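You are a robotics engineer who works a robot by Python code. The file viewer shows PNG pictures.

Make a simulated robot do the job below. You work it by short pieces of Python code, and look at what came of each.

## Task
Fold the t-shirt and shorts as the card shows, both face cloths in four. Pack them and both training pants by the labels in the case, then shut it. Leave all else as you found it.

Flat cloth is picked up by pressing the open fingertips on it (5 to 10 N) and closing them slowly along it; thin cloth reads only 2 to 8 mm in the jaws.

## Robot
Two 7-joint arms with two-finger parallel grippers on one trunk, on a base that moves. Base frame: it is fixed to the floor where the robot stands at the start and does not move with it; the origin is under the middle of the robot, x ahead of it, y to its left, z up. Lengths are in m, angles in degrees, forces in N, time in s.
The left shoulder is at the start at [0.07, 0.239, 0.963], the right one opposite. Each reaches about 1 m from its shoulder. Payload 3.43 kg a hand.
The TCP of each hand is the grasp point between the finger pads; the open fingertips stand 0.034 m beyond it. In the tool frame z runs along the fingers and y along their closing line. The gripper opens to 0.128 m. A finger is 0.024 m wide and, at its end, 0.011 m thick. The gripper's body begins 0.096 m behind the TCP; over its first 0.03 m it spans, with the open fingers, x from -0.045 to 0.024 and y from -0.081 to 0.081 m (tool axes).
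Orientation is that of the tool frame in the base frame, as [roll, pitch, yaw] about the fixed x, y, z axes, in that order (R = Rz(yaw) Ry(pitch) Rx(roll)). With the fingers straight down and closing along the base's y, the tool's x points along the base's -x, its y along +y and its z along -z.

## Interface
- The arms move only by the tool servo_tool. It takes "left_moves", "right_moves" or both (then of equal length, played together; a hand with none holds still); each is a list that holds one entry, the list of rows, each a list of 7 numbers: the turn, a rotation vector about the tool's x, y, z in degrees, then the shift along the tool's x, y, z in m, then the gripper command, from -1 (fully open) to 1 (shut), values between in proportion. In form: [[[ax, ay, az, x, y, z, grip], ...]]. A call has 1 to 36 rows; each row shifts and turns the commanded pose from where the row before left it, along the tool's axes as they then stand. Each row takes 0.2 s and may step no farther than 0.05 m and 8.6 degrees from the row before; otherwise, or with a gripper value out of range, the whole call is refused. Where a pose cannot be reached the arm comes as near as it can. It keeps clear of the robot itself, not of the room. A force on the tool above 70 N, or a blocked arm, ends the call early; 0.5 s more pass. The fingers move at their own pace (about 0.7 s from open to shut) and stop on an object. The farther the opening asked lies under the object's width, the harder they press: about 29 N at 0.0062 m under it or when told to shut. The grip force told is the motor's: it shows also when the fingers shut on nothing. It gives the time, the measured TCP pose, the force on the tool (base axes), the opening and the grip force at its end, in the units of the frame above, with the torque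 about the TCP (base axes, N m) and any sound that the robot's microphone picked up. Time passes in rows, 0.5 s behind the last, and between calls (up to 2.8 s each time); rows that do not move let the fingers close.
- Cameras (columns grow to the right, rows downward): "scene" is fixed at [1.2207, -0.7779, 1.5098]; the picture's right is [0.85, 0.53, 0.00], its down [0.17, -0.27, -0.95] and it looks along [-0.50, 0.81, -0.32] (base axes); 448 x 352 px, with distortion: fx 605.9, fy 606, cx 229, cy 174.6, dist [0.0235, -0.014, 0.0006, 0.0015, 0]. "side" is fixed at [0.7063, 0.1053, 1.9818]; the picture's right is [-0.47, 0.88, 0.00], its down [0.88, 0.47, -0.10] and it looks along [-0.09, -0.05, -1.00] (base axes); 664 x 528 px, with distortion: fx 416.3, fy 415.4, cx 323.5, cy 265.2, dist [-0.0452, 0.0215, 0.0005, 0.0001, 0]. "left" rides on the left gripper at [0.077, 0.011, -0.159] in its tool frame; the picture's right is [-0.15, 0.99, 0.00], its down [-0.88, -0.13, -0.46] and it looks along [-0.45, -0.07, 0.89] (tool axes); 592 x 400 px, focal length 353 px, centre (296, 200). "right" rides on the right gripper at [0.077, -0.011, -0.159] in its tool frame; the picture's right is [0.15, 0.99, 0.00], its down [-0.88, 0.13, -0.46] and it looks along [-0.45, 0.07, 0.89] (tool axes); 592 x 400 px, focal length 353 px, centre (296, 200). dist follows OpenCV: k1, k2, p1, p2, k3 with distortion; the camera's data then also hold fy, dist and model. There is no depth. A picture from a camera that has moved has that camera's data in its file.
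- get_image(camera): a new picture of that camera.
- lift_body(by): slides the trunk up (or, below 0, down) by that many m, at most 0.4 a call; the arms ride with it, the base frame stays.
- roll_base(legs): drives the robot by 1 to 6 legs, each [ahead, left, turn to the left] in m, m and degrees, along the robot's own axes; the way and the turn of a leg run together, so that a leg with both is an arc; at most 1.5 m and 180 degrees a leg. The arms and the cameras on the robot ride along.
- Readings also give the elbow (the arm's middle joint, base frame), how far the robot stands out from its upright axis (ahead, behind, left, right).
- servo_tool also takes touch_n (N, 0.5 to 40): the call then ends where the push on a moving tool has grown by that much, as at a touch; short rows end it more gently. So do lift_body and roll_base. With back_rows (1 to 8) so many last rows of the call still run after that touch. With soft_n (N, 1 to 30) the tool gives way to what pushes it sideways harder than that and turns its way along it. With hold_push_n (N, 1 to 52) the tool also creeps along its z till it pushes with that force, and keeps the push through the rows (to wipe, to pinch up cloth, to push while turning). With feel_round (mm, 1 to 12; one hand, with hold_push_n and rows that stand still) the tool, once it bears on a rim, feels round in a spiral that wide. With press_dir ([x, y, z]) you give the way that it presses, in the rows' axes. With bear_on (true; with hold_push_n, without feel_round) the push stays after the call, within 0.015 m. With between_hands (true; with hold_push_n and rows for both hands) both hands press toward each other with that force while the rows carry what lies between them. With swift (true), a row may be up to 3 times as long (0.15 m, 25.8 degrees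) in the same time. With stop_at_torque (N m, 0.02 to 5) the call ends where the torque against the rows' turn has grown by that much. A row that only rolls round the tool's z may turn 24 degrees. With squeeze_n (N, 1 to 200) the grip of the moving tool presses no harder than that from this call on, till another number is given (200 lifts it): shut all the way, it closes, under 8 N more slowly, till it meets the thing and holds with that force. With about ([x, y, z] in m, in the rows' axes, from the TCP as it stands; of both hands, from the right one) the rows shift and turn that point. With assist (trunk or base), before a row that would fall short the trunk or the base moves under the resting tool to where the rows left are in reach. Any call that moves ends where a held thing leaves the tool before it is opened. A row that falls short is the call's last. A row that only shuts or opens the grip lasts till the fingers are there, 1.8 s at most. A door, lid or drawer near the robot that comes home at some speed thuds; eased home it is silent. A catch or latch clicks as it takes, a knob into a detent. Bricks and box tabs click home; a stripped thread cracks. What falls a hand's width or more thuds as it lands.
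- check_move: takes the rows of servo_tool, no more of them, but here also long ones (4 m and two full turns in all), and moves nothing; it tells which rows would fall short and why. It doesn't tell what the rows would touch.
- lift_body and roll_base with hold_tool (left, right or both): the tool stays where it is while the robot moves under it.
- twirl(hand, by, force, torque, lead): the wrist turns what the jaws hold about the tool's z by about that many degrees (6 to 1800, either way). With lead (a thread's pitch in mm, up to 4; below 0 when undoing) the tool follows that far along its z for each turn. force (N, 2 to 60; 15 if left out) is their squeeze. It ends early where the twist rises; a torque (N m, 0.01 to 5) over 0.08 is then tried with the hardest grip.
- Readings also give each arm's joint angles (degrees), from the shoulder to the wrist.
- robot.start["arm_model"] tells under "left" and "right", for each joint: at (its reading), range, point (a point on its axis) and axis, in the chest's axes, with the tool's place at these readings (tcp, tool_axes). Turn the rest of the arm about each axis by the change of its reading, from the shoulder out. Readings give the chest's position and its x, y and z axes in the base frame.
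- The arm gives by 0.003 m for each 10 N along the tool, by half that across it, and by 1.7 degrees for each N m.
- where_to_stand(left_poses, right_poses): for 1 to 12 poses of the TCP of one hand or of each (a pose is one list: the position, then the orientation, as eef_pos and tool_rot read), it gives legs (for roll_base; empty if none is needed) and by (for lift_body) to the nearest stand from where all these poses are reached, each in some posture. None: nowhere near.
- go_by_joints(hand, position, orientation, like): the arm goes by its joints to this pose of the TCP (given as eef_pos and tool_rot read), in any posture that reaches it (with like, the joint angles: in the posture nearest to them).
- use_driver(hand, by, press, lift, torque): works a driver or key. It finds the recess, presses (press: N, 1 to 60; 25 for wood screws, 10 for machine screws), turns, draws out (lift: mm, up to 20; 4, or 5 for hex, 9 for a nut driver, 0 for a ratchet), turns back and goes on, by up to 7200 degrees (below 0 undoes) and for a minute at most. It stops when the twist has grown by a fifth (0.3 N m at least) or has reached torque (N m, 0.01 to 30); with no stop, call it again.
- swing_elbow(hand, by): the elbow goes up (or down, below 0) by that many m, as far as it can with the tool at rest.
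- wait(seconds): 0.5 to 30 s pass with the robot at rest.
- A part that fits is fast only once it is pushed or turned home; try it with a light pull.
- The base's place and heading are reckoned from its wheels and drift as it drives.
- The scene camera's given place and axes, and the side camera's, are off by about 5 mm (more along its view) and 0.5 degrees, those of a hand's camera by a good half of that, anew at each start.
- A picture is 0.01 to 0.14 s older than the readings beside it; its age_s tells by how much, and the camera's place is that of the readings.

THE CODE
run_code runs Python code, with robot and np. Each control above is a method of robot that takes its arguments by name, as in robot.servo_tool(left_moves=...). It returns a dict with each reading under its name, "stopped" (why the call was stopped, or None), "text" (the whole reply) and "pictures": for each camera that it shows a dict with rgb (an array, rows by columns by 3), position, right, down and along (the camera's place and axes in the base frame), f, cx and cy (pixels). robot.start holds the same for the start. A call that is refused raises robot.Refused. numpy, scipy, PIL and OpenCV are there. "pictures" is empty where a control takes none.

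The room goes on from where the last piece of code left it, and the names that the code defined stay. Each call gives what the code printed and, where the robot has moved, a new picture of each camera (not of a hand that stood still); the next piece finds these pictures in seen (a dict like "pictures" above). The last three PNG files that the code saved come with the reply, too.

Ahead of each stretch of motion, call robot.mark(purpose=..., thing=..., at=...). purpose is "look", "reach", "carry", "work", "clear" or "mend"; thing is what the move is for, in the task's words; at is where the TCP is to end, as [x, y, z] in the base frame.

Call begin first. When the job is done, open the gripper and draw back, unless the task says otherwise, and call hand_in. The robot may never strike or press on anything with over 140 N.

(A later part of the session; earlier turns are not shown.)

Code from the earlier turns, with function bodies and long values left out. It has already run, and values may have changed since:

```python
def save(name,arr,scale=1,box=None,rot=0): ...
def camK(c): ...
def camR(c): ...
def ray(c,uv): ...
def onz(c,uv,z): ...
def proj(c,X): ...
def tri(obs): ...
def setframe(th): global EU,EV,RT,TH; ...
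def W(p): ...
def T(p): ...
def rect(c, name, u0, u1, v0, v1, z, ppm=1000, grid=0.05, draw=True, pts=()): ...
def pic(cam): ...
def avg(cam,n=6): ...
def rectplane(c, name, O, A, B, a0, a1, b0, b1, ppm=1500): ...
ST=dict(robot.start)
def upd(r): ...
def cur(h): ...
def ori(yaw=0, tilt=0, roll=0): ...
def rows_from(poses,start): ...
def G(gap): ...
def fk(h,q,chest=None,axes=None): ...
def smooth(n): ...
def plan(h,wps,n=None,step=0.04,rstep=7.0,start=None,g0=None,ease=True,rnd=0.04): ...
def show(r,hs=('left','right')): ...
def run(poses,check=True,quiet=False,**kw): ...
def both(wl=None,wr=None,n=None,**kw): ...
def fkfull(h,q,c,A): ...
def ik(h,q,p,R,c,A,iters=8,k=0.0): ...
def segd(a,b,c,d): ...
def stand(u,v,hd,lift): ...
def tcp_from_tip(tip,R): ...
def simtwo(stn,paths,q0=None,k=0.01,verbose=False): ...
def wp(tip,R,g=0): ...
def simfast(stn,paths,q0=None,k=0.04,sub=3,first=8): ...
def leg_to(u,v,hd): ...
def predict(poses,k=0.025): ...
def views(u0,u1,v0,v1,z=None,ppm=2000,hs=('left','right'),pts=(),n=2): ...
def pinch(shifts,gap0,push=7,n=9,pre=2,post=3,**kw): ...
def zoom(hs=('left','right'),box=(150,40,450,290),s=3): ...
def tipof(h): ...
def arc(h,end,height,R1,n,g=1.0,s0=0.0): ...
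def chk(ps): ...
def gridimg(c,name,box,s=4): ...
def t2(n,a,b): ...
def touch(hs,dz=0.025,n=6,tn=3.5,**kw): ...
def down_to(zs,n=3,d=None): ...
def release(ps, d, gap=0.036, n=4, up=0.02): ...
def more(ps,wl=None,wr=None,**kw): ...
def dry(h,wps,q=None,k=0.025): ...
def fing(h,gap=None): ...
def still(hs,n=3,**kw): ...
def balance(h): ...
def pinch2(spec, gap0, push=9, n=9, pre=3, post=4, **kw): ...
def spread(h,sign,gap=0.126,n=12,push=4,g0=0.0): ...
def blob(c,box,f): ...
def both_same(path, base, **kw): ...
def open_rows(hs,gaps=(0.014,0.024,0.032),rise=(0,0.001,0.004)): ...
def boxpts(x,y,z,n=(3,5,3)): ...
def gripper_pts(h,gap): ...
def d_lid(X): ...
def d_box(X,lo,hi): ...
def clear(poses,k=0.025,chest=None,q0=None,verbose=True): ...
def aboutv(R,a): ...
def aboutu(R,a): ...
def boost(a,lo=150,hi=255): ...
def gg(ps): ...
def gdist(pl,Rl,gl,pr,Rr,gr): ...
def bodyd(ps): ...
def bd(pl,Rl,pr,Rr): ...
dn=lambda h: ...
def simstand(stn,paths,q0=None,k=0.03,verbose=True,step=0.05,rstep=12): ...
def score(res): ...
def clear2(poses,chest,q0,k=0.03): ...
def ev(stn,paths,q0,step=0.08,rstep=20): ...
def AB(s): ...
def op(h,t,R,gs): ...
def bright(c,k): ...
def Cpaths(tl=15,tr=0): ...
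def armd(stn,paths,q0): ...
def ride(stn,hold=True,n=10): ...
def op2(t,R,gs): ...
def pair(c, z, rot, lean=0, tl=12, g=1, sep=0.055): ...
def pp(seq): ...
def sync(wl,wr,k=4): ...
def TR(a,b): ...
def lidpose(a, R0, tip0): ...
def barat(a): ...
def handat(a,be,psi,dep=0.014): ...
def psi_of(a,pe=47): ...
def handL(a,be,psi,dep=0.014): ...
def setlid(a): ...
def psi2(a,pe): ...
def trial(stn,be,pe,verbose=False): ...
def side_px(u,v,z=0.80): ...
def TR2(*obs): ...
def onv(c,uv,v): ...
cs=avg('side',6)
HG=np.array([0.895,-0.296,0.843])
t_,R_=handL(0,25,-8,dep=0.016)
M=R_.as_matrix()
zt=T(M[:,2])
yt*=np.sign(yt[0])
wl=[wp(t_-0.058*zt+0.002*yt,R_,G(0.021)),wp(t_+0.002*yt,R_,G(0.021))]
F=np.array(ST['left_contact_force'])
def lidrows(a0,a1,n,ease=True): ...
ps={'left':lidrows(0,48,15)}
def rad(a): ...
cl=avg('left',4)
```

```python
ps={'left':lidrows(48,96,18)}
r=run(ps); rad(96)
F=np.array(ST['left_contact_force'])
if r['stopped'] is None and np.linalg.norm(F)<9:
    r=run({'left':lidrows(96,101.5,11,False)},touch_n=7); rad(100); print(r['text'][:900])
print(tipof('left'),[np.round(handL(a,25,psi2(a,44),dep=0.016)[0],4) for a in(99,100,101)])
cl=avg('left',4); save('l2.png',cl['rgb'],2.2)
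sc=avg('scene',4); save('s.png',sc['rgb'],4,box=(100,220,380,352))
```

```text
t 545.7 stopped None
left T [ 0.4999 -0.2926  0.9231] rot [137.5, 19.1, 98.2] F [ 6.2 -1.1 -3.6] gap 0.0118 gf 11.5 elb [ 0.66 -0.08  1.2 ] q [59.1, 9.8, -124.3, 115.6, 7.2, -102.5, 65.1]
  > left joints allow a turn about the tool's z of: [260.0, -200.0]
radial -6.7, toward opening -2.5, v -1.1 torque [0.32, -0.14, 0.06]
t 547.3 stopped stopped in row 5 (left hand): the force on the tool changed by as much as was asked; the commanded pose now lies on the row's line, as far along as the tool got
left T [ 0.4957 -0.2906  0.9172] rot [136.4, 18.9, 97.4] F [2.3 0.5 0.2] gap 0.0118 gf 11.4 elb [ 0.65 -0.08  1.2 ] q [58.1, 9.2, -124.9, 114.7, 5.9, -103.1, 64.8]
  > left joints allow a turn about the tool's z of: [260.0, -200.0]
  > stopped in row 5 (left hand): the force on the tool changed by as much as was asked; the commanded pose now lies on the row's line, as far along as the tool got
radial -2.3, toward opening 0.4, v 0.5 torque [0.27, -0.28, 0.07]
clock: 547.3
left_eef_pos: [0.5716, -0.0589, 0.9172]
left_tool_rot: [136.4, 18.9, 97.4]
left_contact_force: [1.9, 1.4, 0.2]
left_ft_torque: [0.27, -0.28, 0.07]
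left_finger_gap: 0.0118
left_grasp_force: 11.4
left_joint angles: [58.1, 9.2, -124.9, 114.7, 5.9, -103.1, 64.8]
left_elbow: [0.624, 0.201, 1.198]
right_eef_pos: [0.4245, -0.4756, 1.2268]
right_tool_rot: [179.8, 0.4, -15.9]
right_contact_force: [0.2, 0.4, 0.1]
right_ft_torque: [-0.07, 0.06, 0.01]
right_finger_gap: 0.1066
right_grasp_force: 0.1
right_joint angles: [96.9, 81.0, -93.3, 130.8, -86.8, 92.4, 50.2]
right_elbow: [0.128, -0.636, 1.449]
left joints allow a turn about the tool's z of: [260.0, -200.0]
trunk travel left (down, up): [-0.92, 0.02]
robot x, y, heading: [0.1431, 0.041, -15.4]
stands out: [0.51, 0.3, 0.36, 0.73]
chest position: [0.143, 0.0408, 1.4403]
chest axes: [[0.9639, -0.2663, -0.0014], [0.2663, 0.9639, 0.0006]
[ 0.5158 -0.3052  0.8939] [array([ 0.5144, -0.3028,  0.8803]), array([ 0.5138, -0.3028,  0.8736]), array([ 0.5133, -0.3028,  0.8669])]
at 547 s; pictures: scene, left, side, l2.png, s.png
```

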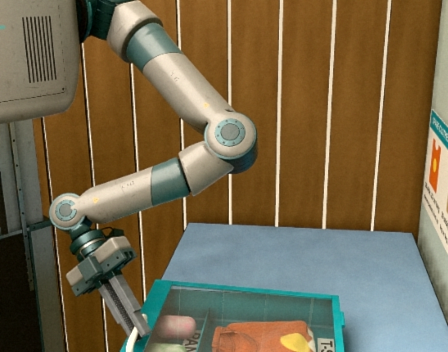

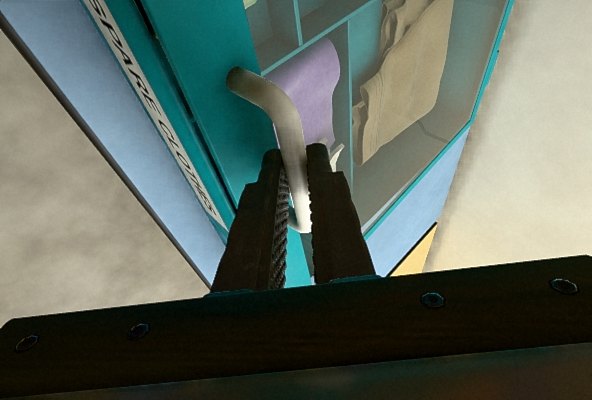

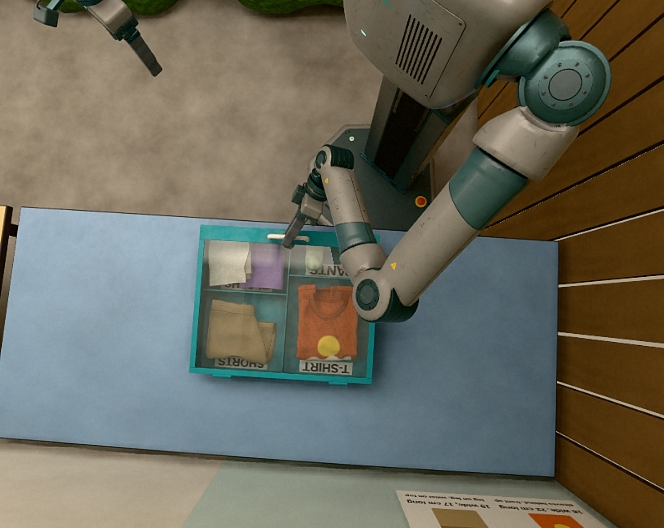

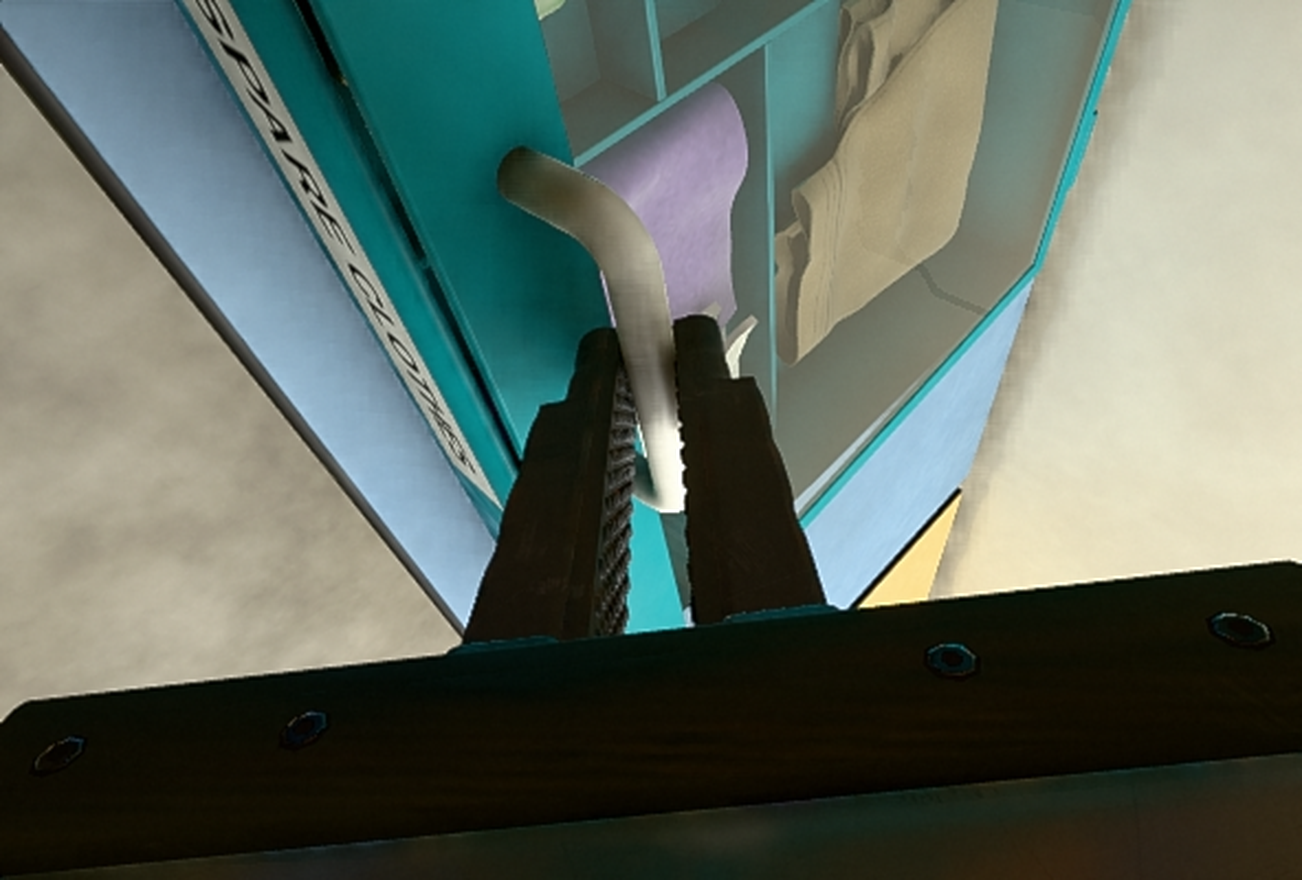

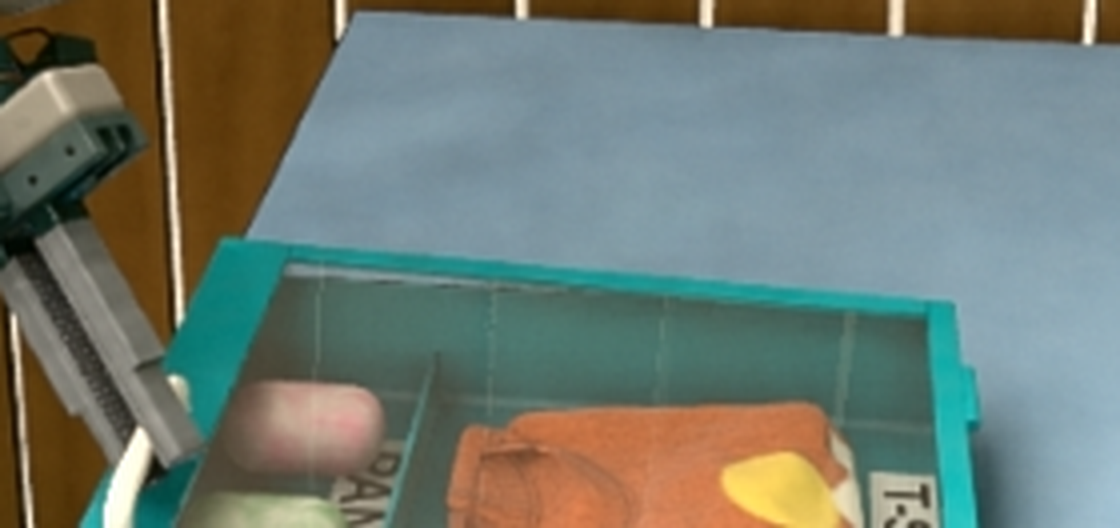

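```python
cl=avg('left',10); save('l2.png',bright(cl,2.0)['rgb'],5,box=(90,0,290,240))
cs2=avg('side',8); rect(cs2,'side_top.png',0.44,0.95,-0.60,0.0,0.85,ppm=1700,grid=0.05)
s0=robot.start['pictures']['side']; rect(s0,'side_0.png',0.44,0.95,-0.60,0.0,0.85,ppm=1700,grid=0.05)
print(T(cl['position']))
```

```text
[ 0.4325 -0.1532  1.0076]
at 547 s; pictures: l2.png, side_top.png, side_0.png
```

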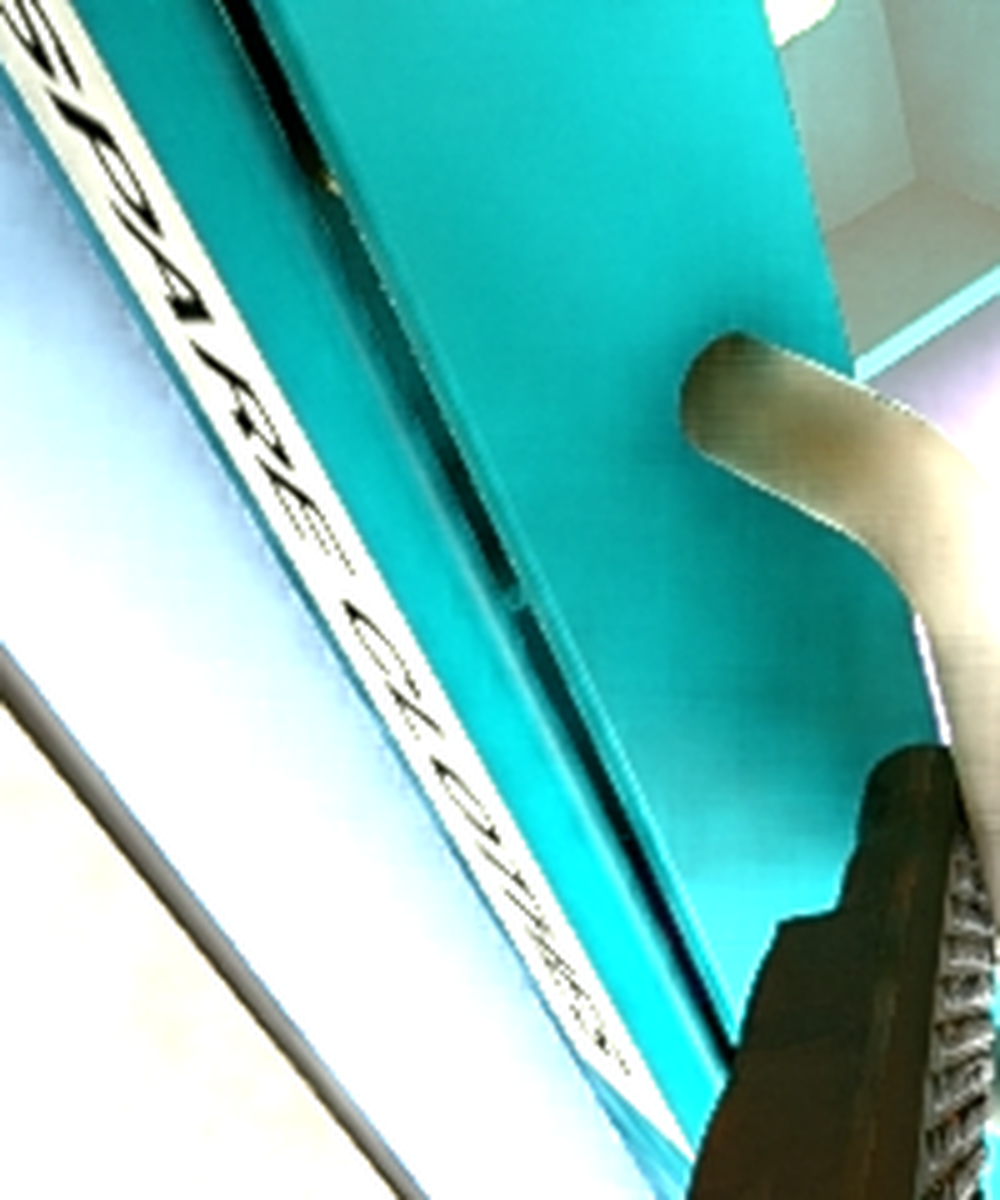

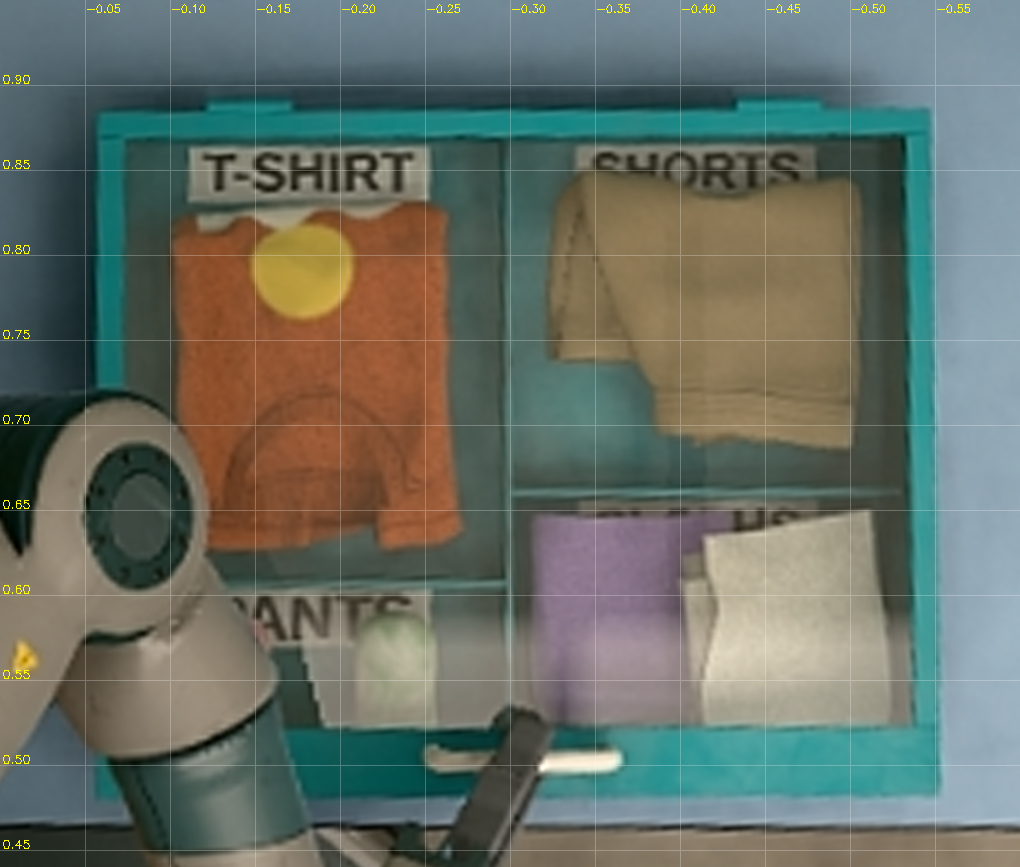

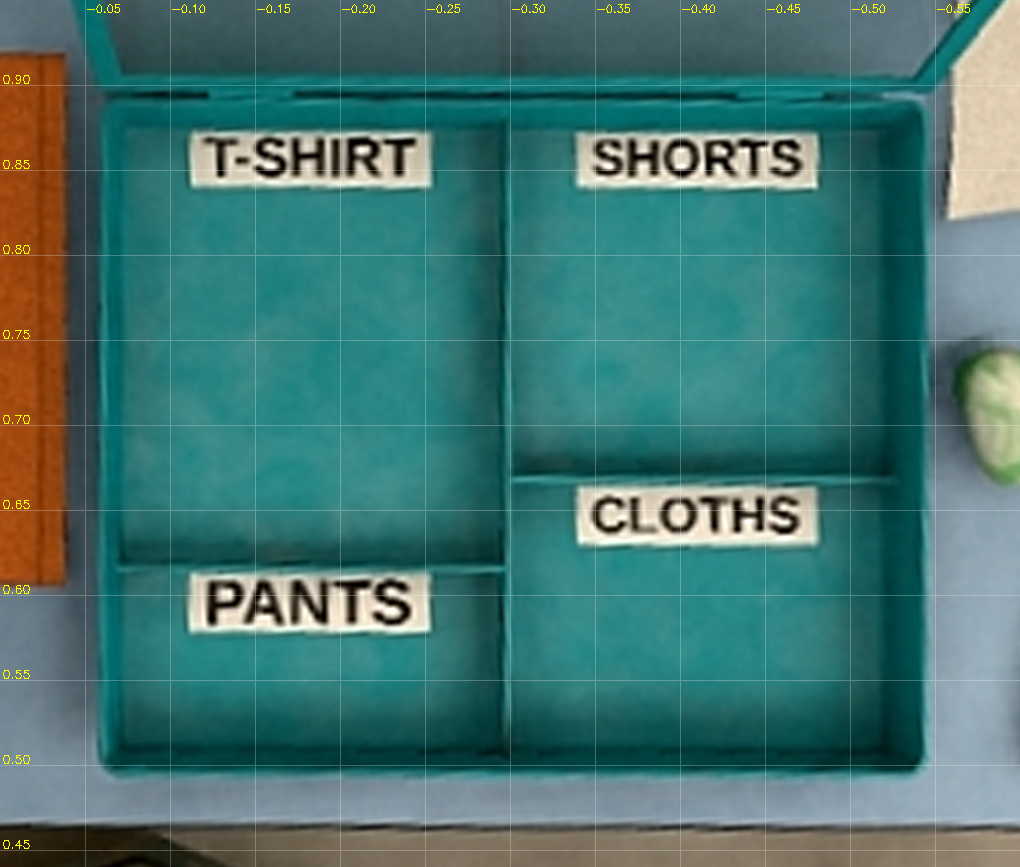

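```python
p,R=cur('left')
ps={'left':[(p+W([-0.001*i/12,0,-0.036*i/12]),R,1.0) for i in range(1,13)]}
robot.mark(purpose='work',thing='case lid',at=[float(x) for x in p-[0,0,0.022]])
r=run(ps,touch_n=6); rad(100); print([ (k,v) for k,v in r.items() if 'sound' in k or 'hear' in k or 'micro' in k]); print(r['text'][-400:])
print(tipof('left'))
cl=avg('left',6); save('l2.png',bright(cl,1.5)['rgb'],2.2)
sc=avg('scene',4); save('s.png',sc['rgb'],4,box=(100,220,380,352))
```

```text
t 548.8 stopped stopped in row 5 (left hand): the force on the tool changed by as much as was asked; the commanded pose now lies on the row's line, as far along as the tool got
left T [ 0.4946 -0.2909  0.9049] rot [136.7, 18.7, 97.5] F [-0.8 -0.5 -9. ] gap 0.0118 gf 11.2 elb [ 0.65 -0.07  1.19] q [57.1, 9.2, -125.1, 113.0, 5.3, -101.9, 64.8]
  > left joints allow a turn about the tool's z of: [260.0, -200.0]
  > heard: click
  > stopped in row 5 (left hand): the force on the tool changed by as much as was asked; the commanded pose now lies on the row's line, as far along as the tool got
radial -0.2, toward opening -9.0, v -0.5 torque [0.17, -0.12, 0.07]
[('heard', 'click')]
0.919, 0.021]
robot x, y, heading: [0.1432, 0.0409, -15.5]
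stands out: [0.51, 0.3, 0.36, 0.73]
chest position: [0.1436, 0.0402, 1.4402]
chest axes: [[0.9638, -0.2665, -0.0018], [0.2665, 0.9638, 0.0009], [0.0015, -0.0013, 1.0]]
heard: click
stopped in row 5 (left hand): the force on the tool changed by as much as was asked; the commanded pose now lies on the row's line, as far along as the tool got
[ 0.5146 -0.3053  0.8815]
at 549 s; pictures: scene, left, side, l2.png, s.png
```

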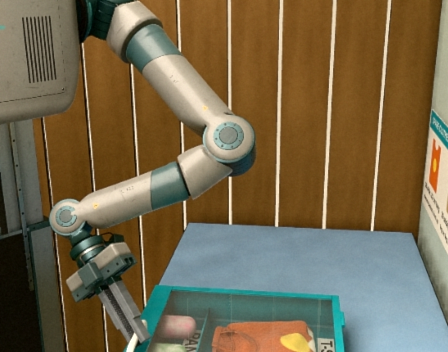

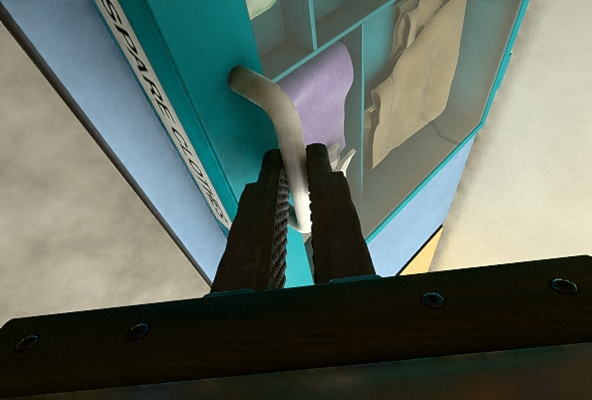

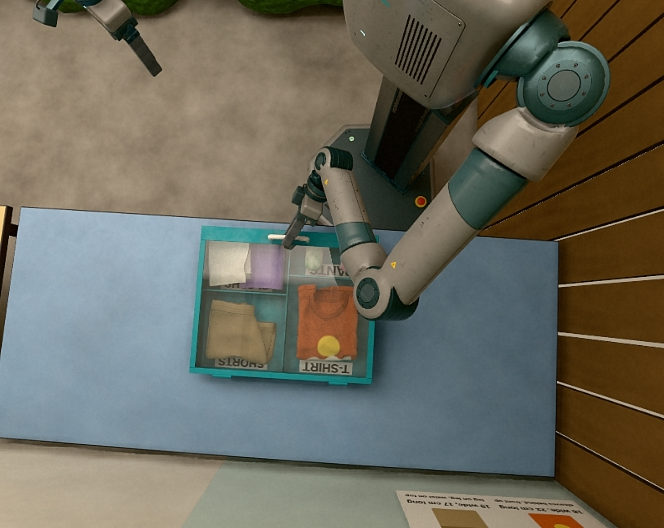

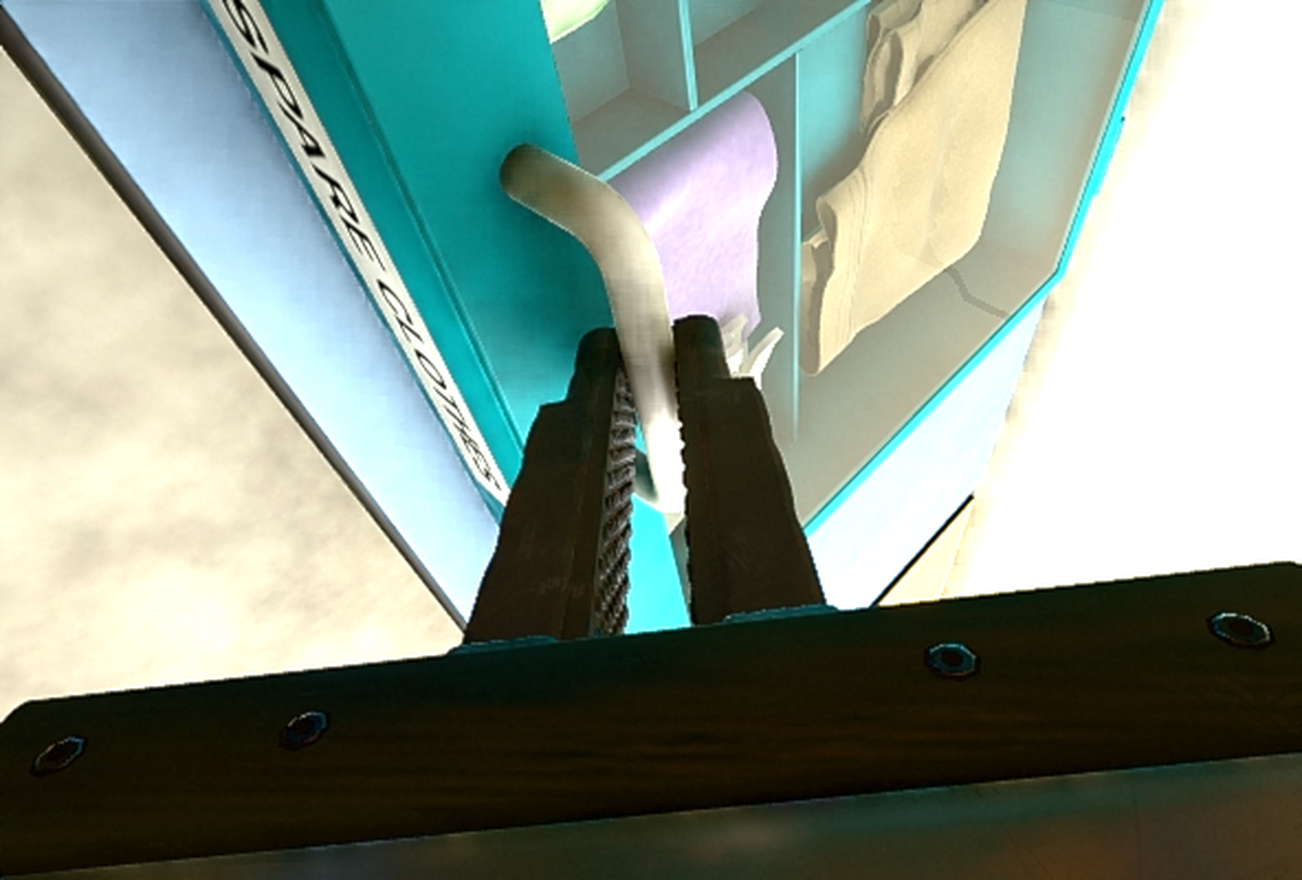

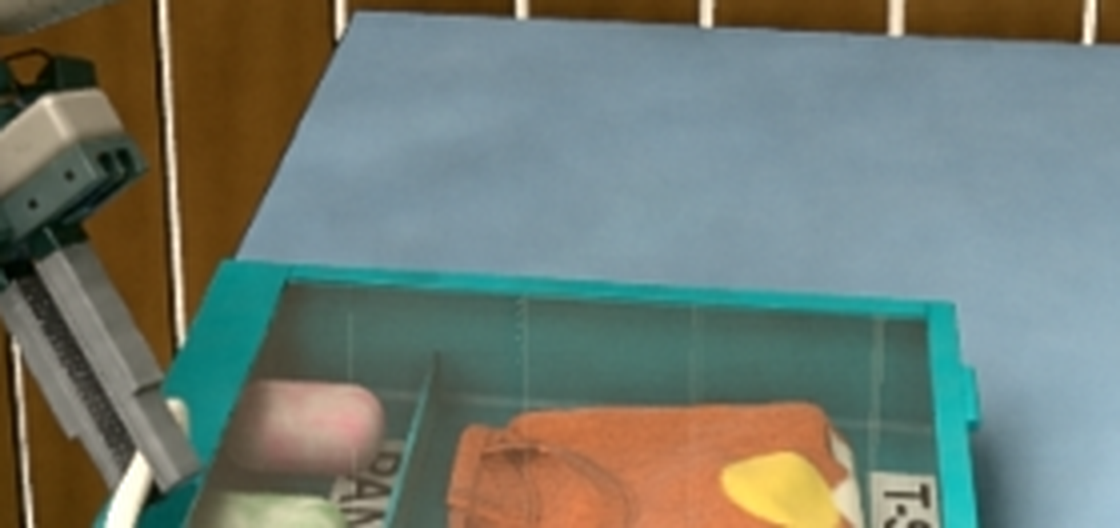

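```python
p,R=cur('left')
ps={'left':[(p+W([0,0,-0.012*i/8]),R,1.0) for i in range(1,9)]}
robot.mark(purpose='work',thing='case lid',at=[float(x) for x in p-[0,0,0.005]])
r=run(ps,touch_n=14); rad(100)
print(tipof('left'))
cl=avg('left',6); save('l2.png',bright(cl,1.5)['rgb'],2.2)
```

```text
t 551.0 stopped stopped in row 8 (left hand): the force on the tool changed by as much as was asked; the commanded pose now lies on the row's line, as far along as the tool got
left T [ 0.4944 -0.2909  0.9034] rot [136.4, 18.8, 97.4] F [-1.6  0.9 -2.4] gap 0.0118 gf 11.5 elb [ 0.65 -0.07  1.19] q [56.7, 9.2, -125.1, 112.7, 4.8, -102.0, 64.5]
  > left joints allow a turn about the tool's z of: [260.0, -200.0]
  > stopped in row 8 (left hand): the force on the tool changed by as much as was asked; the commanded pose now lies on the row's line, as far along as the tool got
radial 1.3, toward opening -2.5, v 0.9 torque [0.2, -0.18, 0.06]
[ 0.5145 -0.3054  0.8801]
at 551 s; pictures: scene, side, l2.png
```

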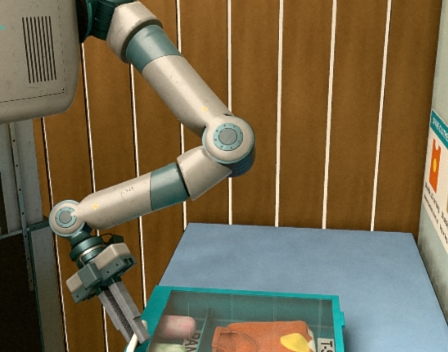

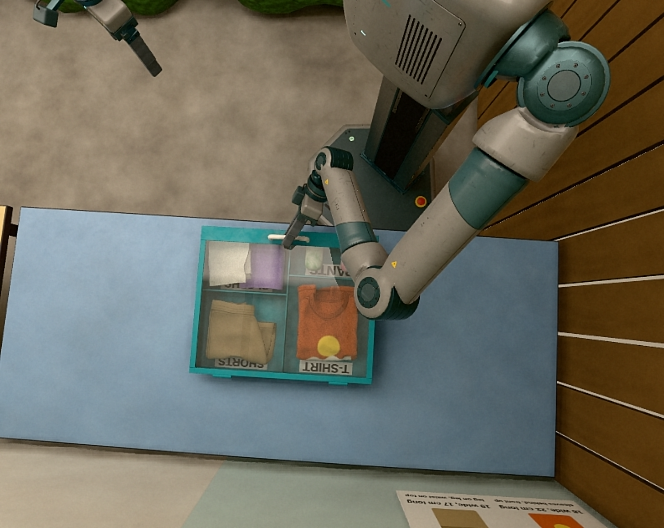

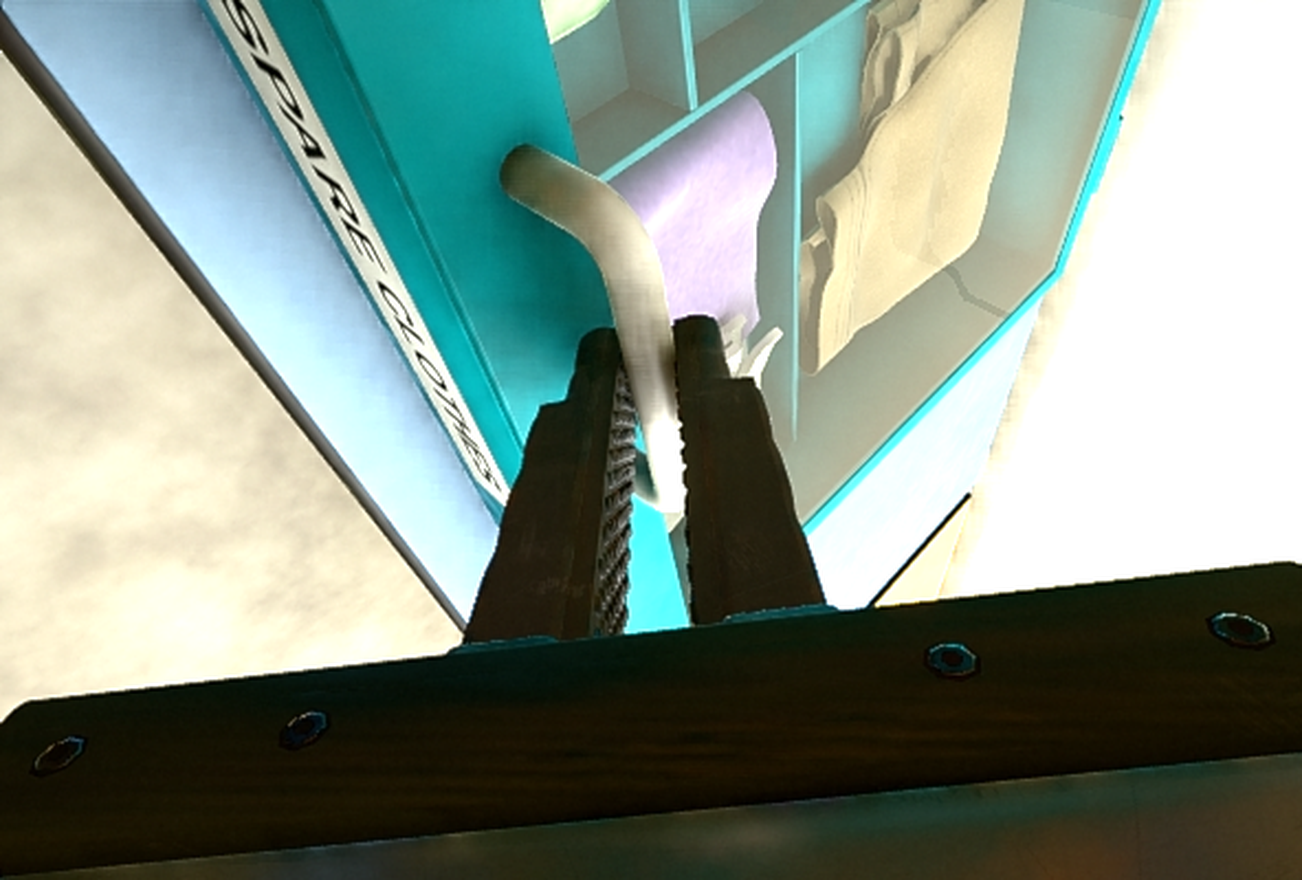

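```python
t=tipof('left'); R=cur('left')[1]; M=R.as_matrix(); zt=T(M[:,2]); yt=T(M[:,1]); yt*=np.sign(yt[2])
L_=[(W(tcp_from_tip(t+0.001*yt,R)),R,G(0.021))]*2
ps=more({'left':L_},wl=[wp(t+0.001*yt-0.05*zt,R,G(0.021)),wp(np.array([0.46,-0.30,0.99]),aboutv(ori(-90,22),32),G(0.09)),wp(np.array([0.46,-0.35,1.07]),aboutv(ori(-90,15),15),-1.0)],step=0.022,rnd=0.02)
setlid(100); predict(ps); clear(ps); print([np.round(T(x[0]),3).tolist()+[round((1-x[2])*0.064,3)] for x in ps['left'][:7]])
robot.mark(purpose='clear',thing='case lid handle',at=[float(x) for x in ps['left'][-1][0]])
r=run(ps,squeeze_n=200)
cs2=avg('side',8); rect(cs2,'side_top.png',0.44,0.95,-0.60,0.0,0.80,ppm=1700,grid=0.05)
sc=avg('scene',4); save('s.png',sc['rgb'],4,box=(100,220,380,352))
```

```text
left n 15 elbow min [ 0.64 -0.1   1.16] max [ 0.67 -0.05  1.24] wrist max [ 0.39 -0.17  1.32] err 0.007 lim 1.00 q [  62.    9.  -85.  126.   45. -111.   53.]
arms apart 0.36
left {'lid': (0.011, 'hand', 0), 'case': (0.021, 'hand', 1), 'err': (np.float64(0.015), 8)} [  62    9  -85  126   45 -111   53] elb [ 0.67 -0.1   1.24]
[[0.495, -0.291, 0.904, 0.021], [0.495, -0.291, 0.904, 0.021], [0.489, -0.286, 0.911, np.float64(0.021)], [0.481, -0.28, 0.921, np.float64(0.021)], [0.471, -0.274, 0.933, np.float64(0.021)], [0.463, -0.273, 0.949, np.float64(0.03)], [0.457, -0.277, 0.969, np.float64(0.048)]]
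t 555.6 stopped None
left T [ 0.4539 -0.3403  1.1012] rot [164.6, 14.7, 110.7] F [-0.2 -1.1 -1.1] gap 0.1276 gf 0.1 elb [ 0.69 -0.12  1.33] q [76.3, 9.1, -98.5, 125.9, 53.0, -97.1, 65.0]
  > left joints allow a turn about the tool's z of: [260.0, -120.0]
at 556 s; pictures: scene, left, side, side_top.png, s.png
```

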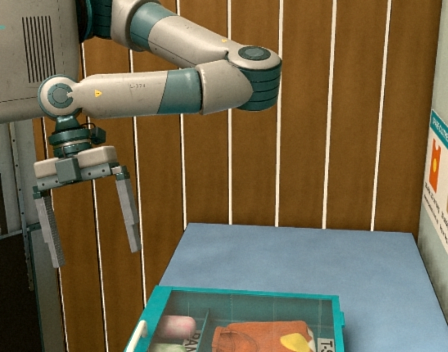

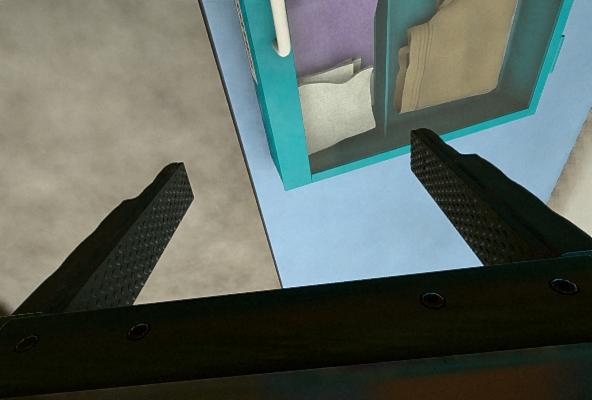

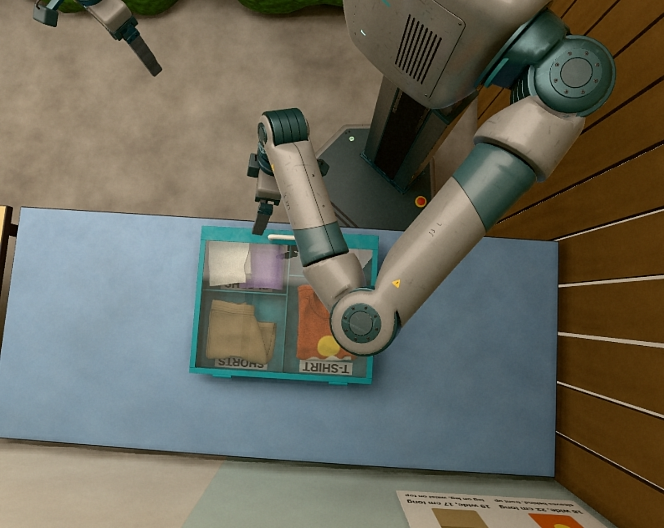

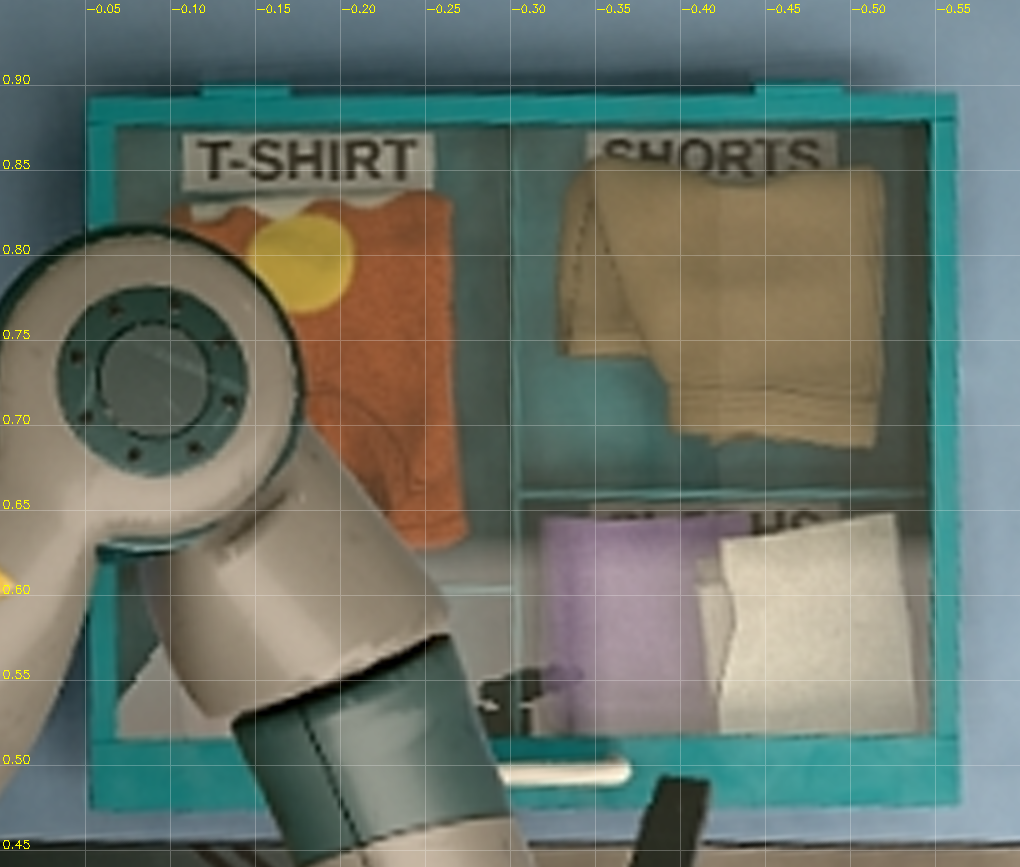

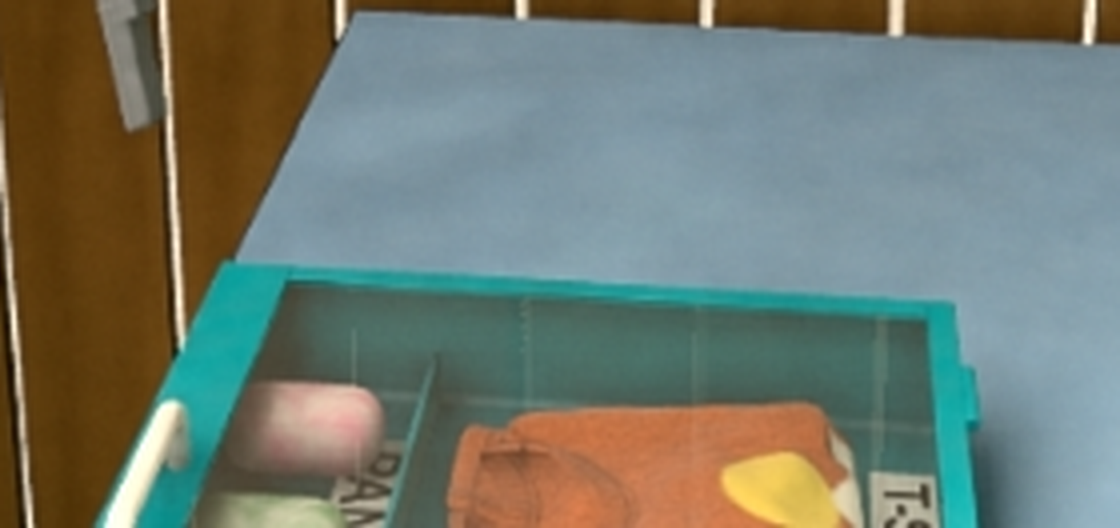

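Request:
hand_in()

```text
Handed in.
```

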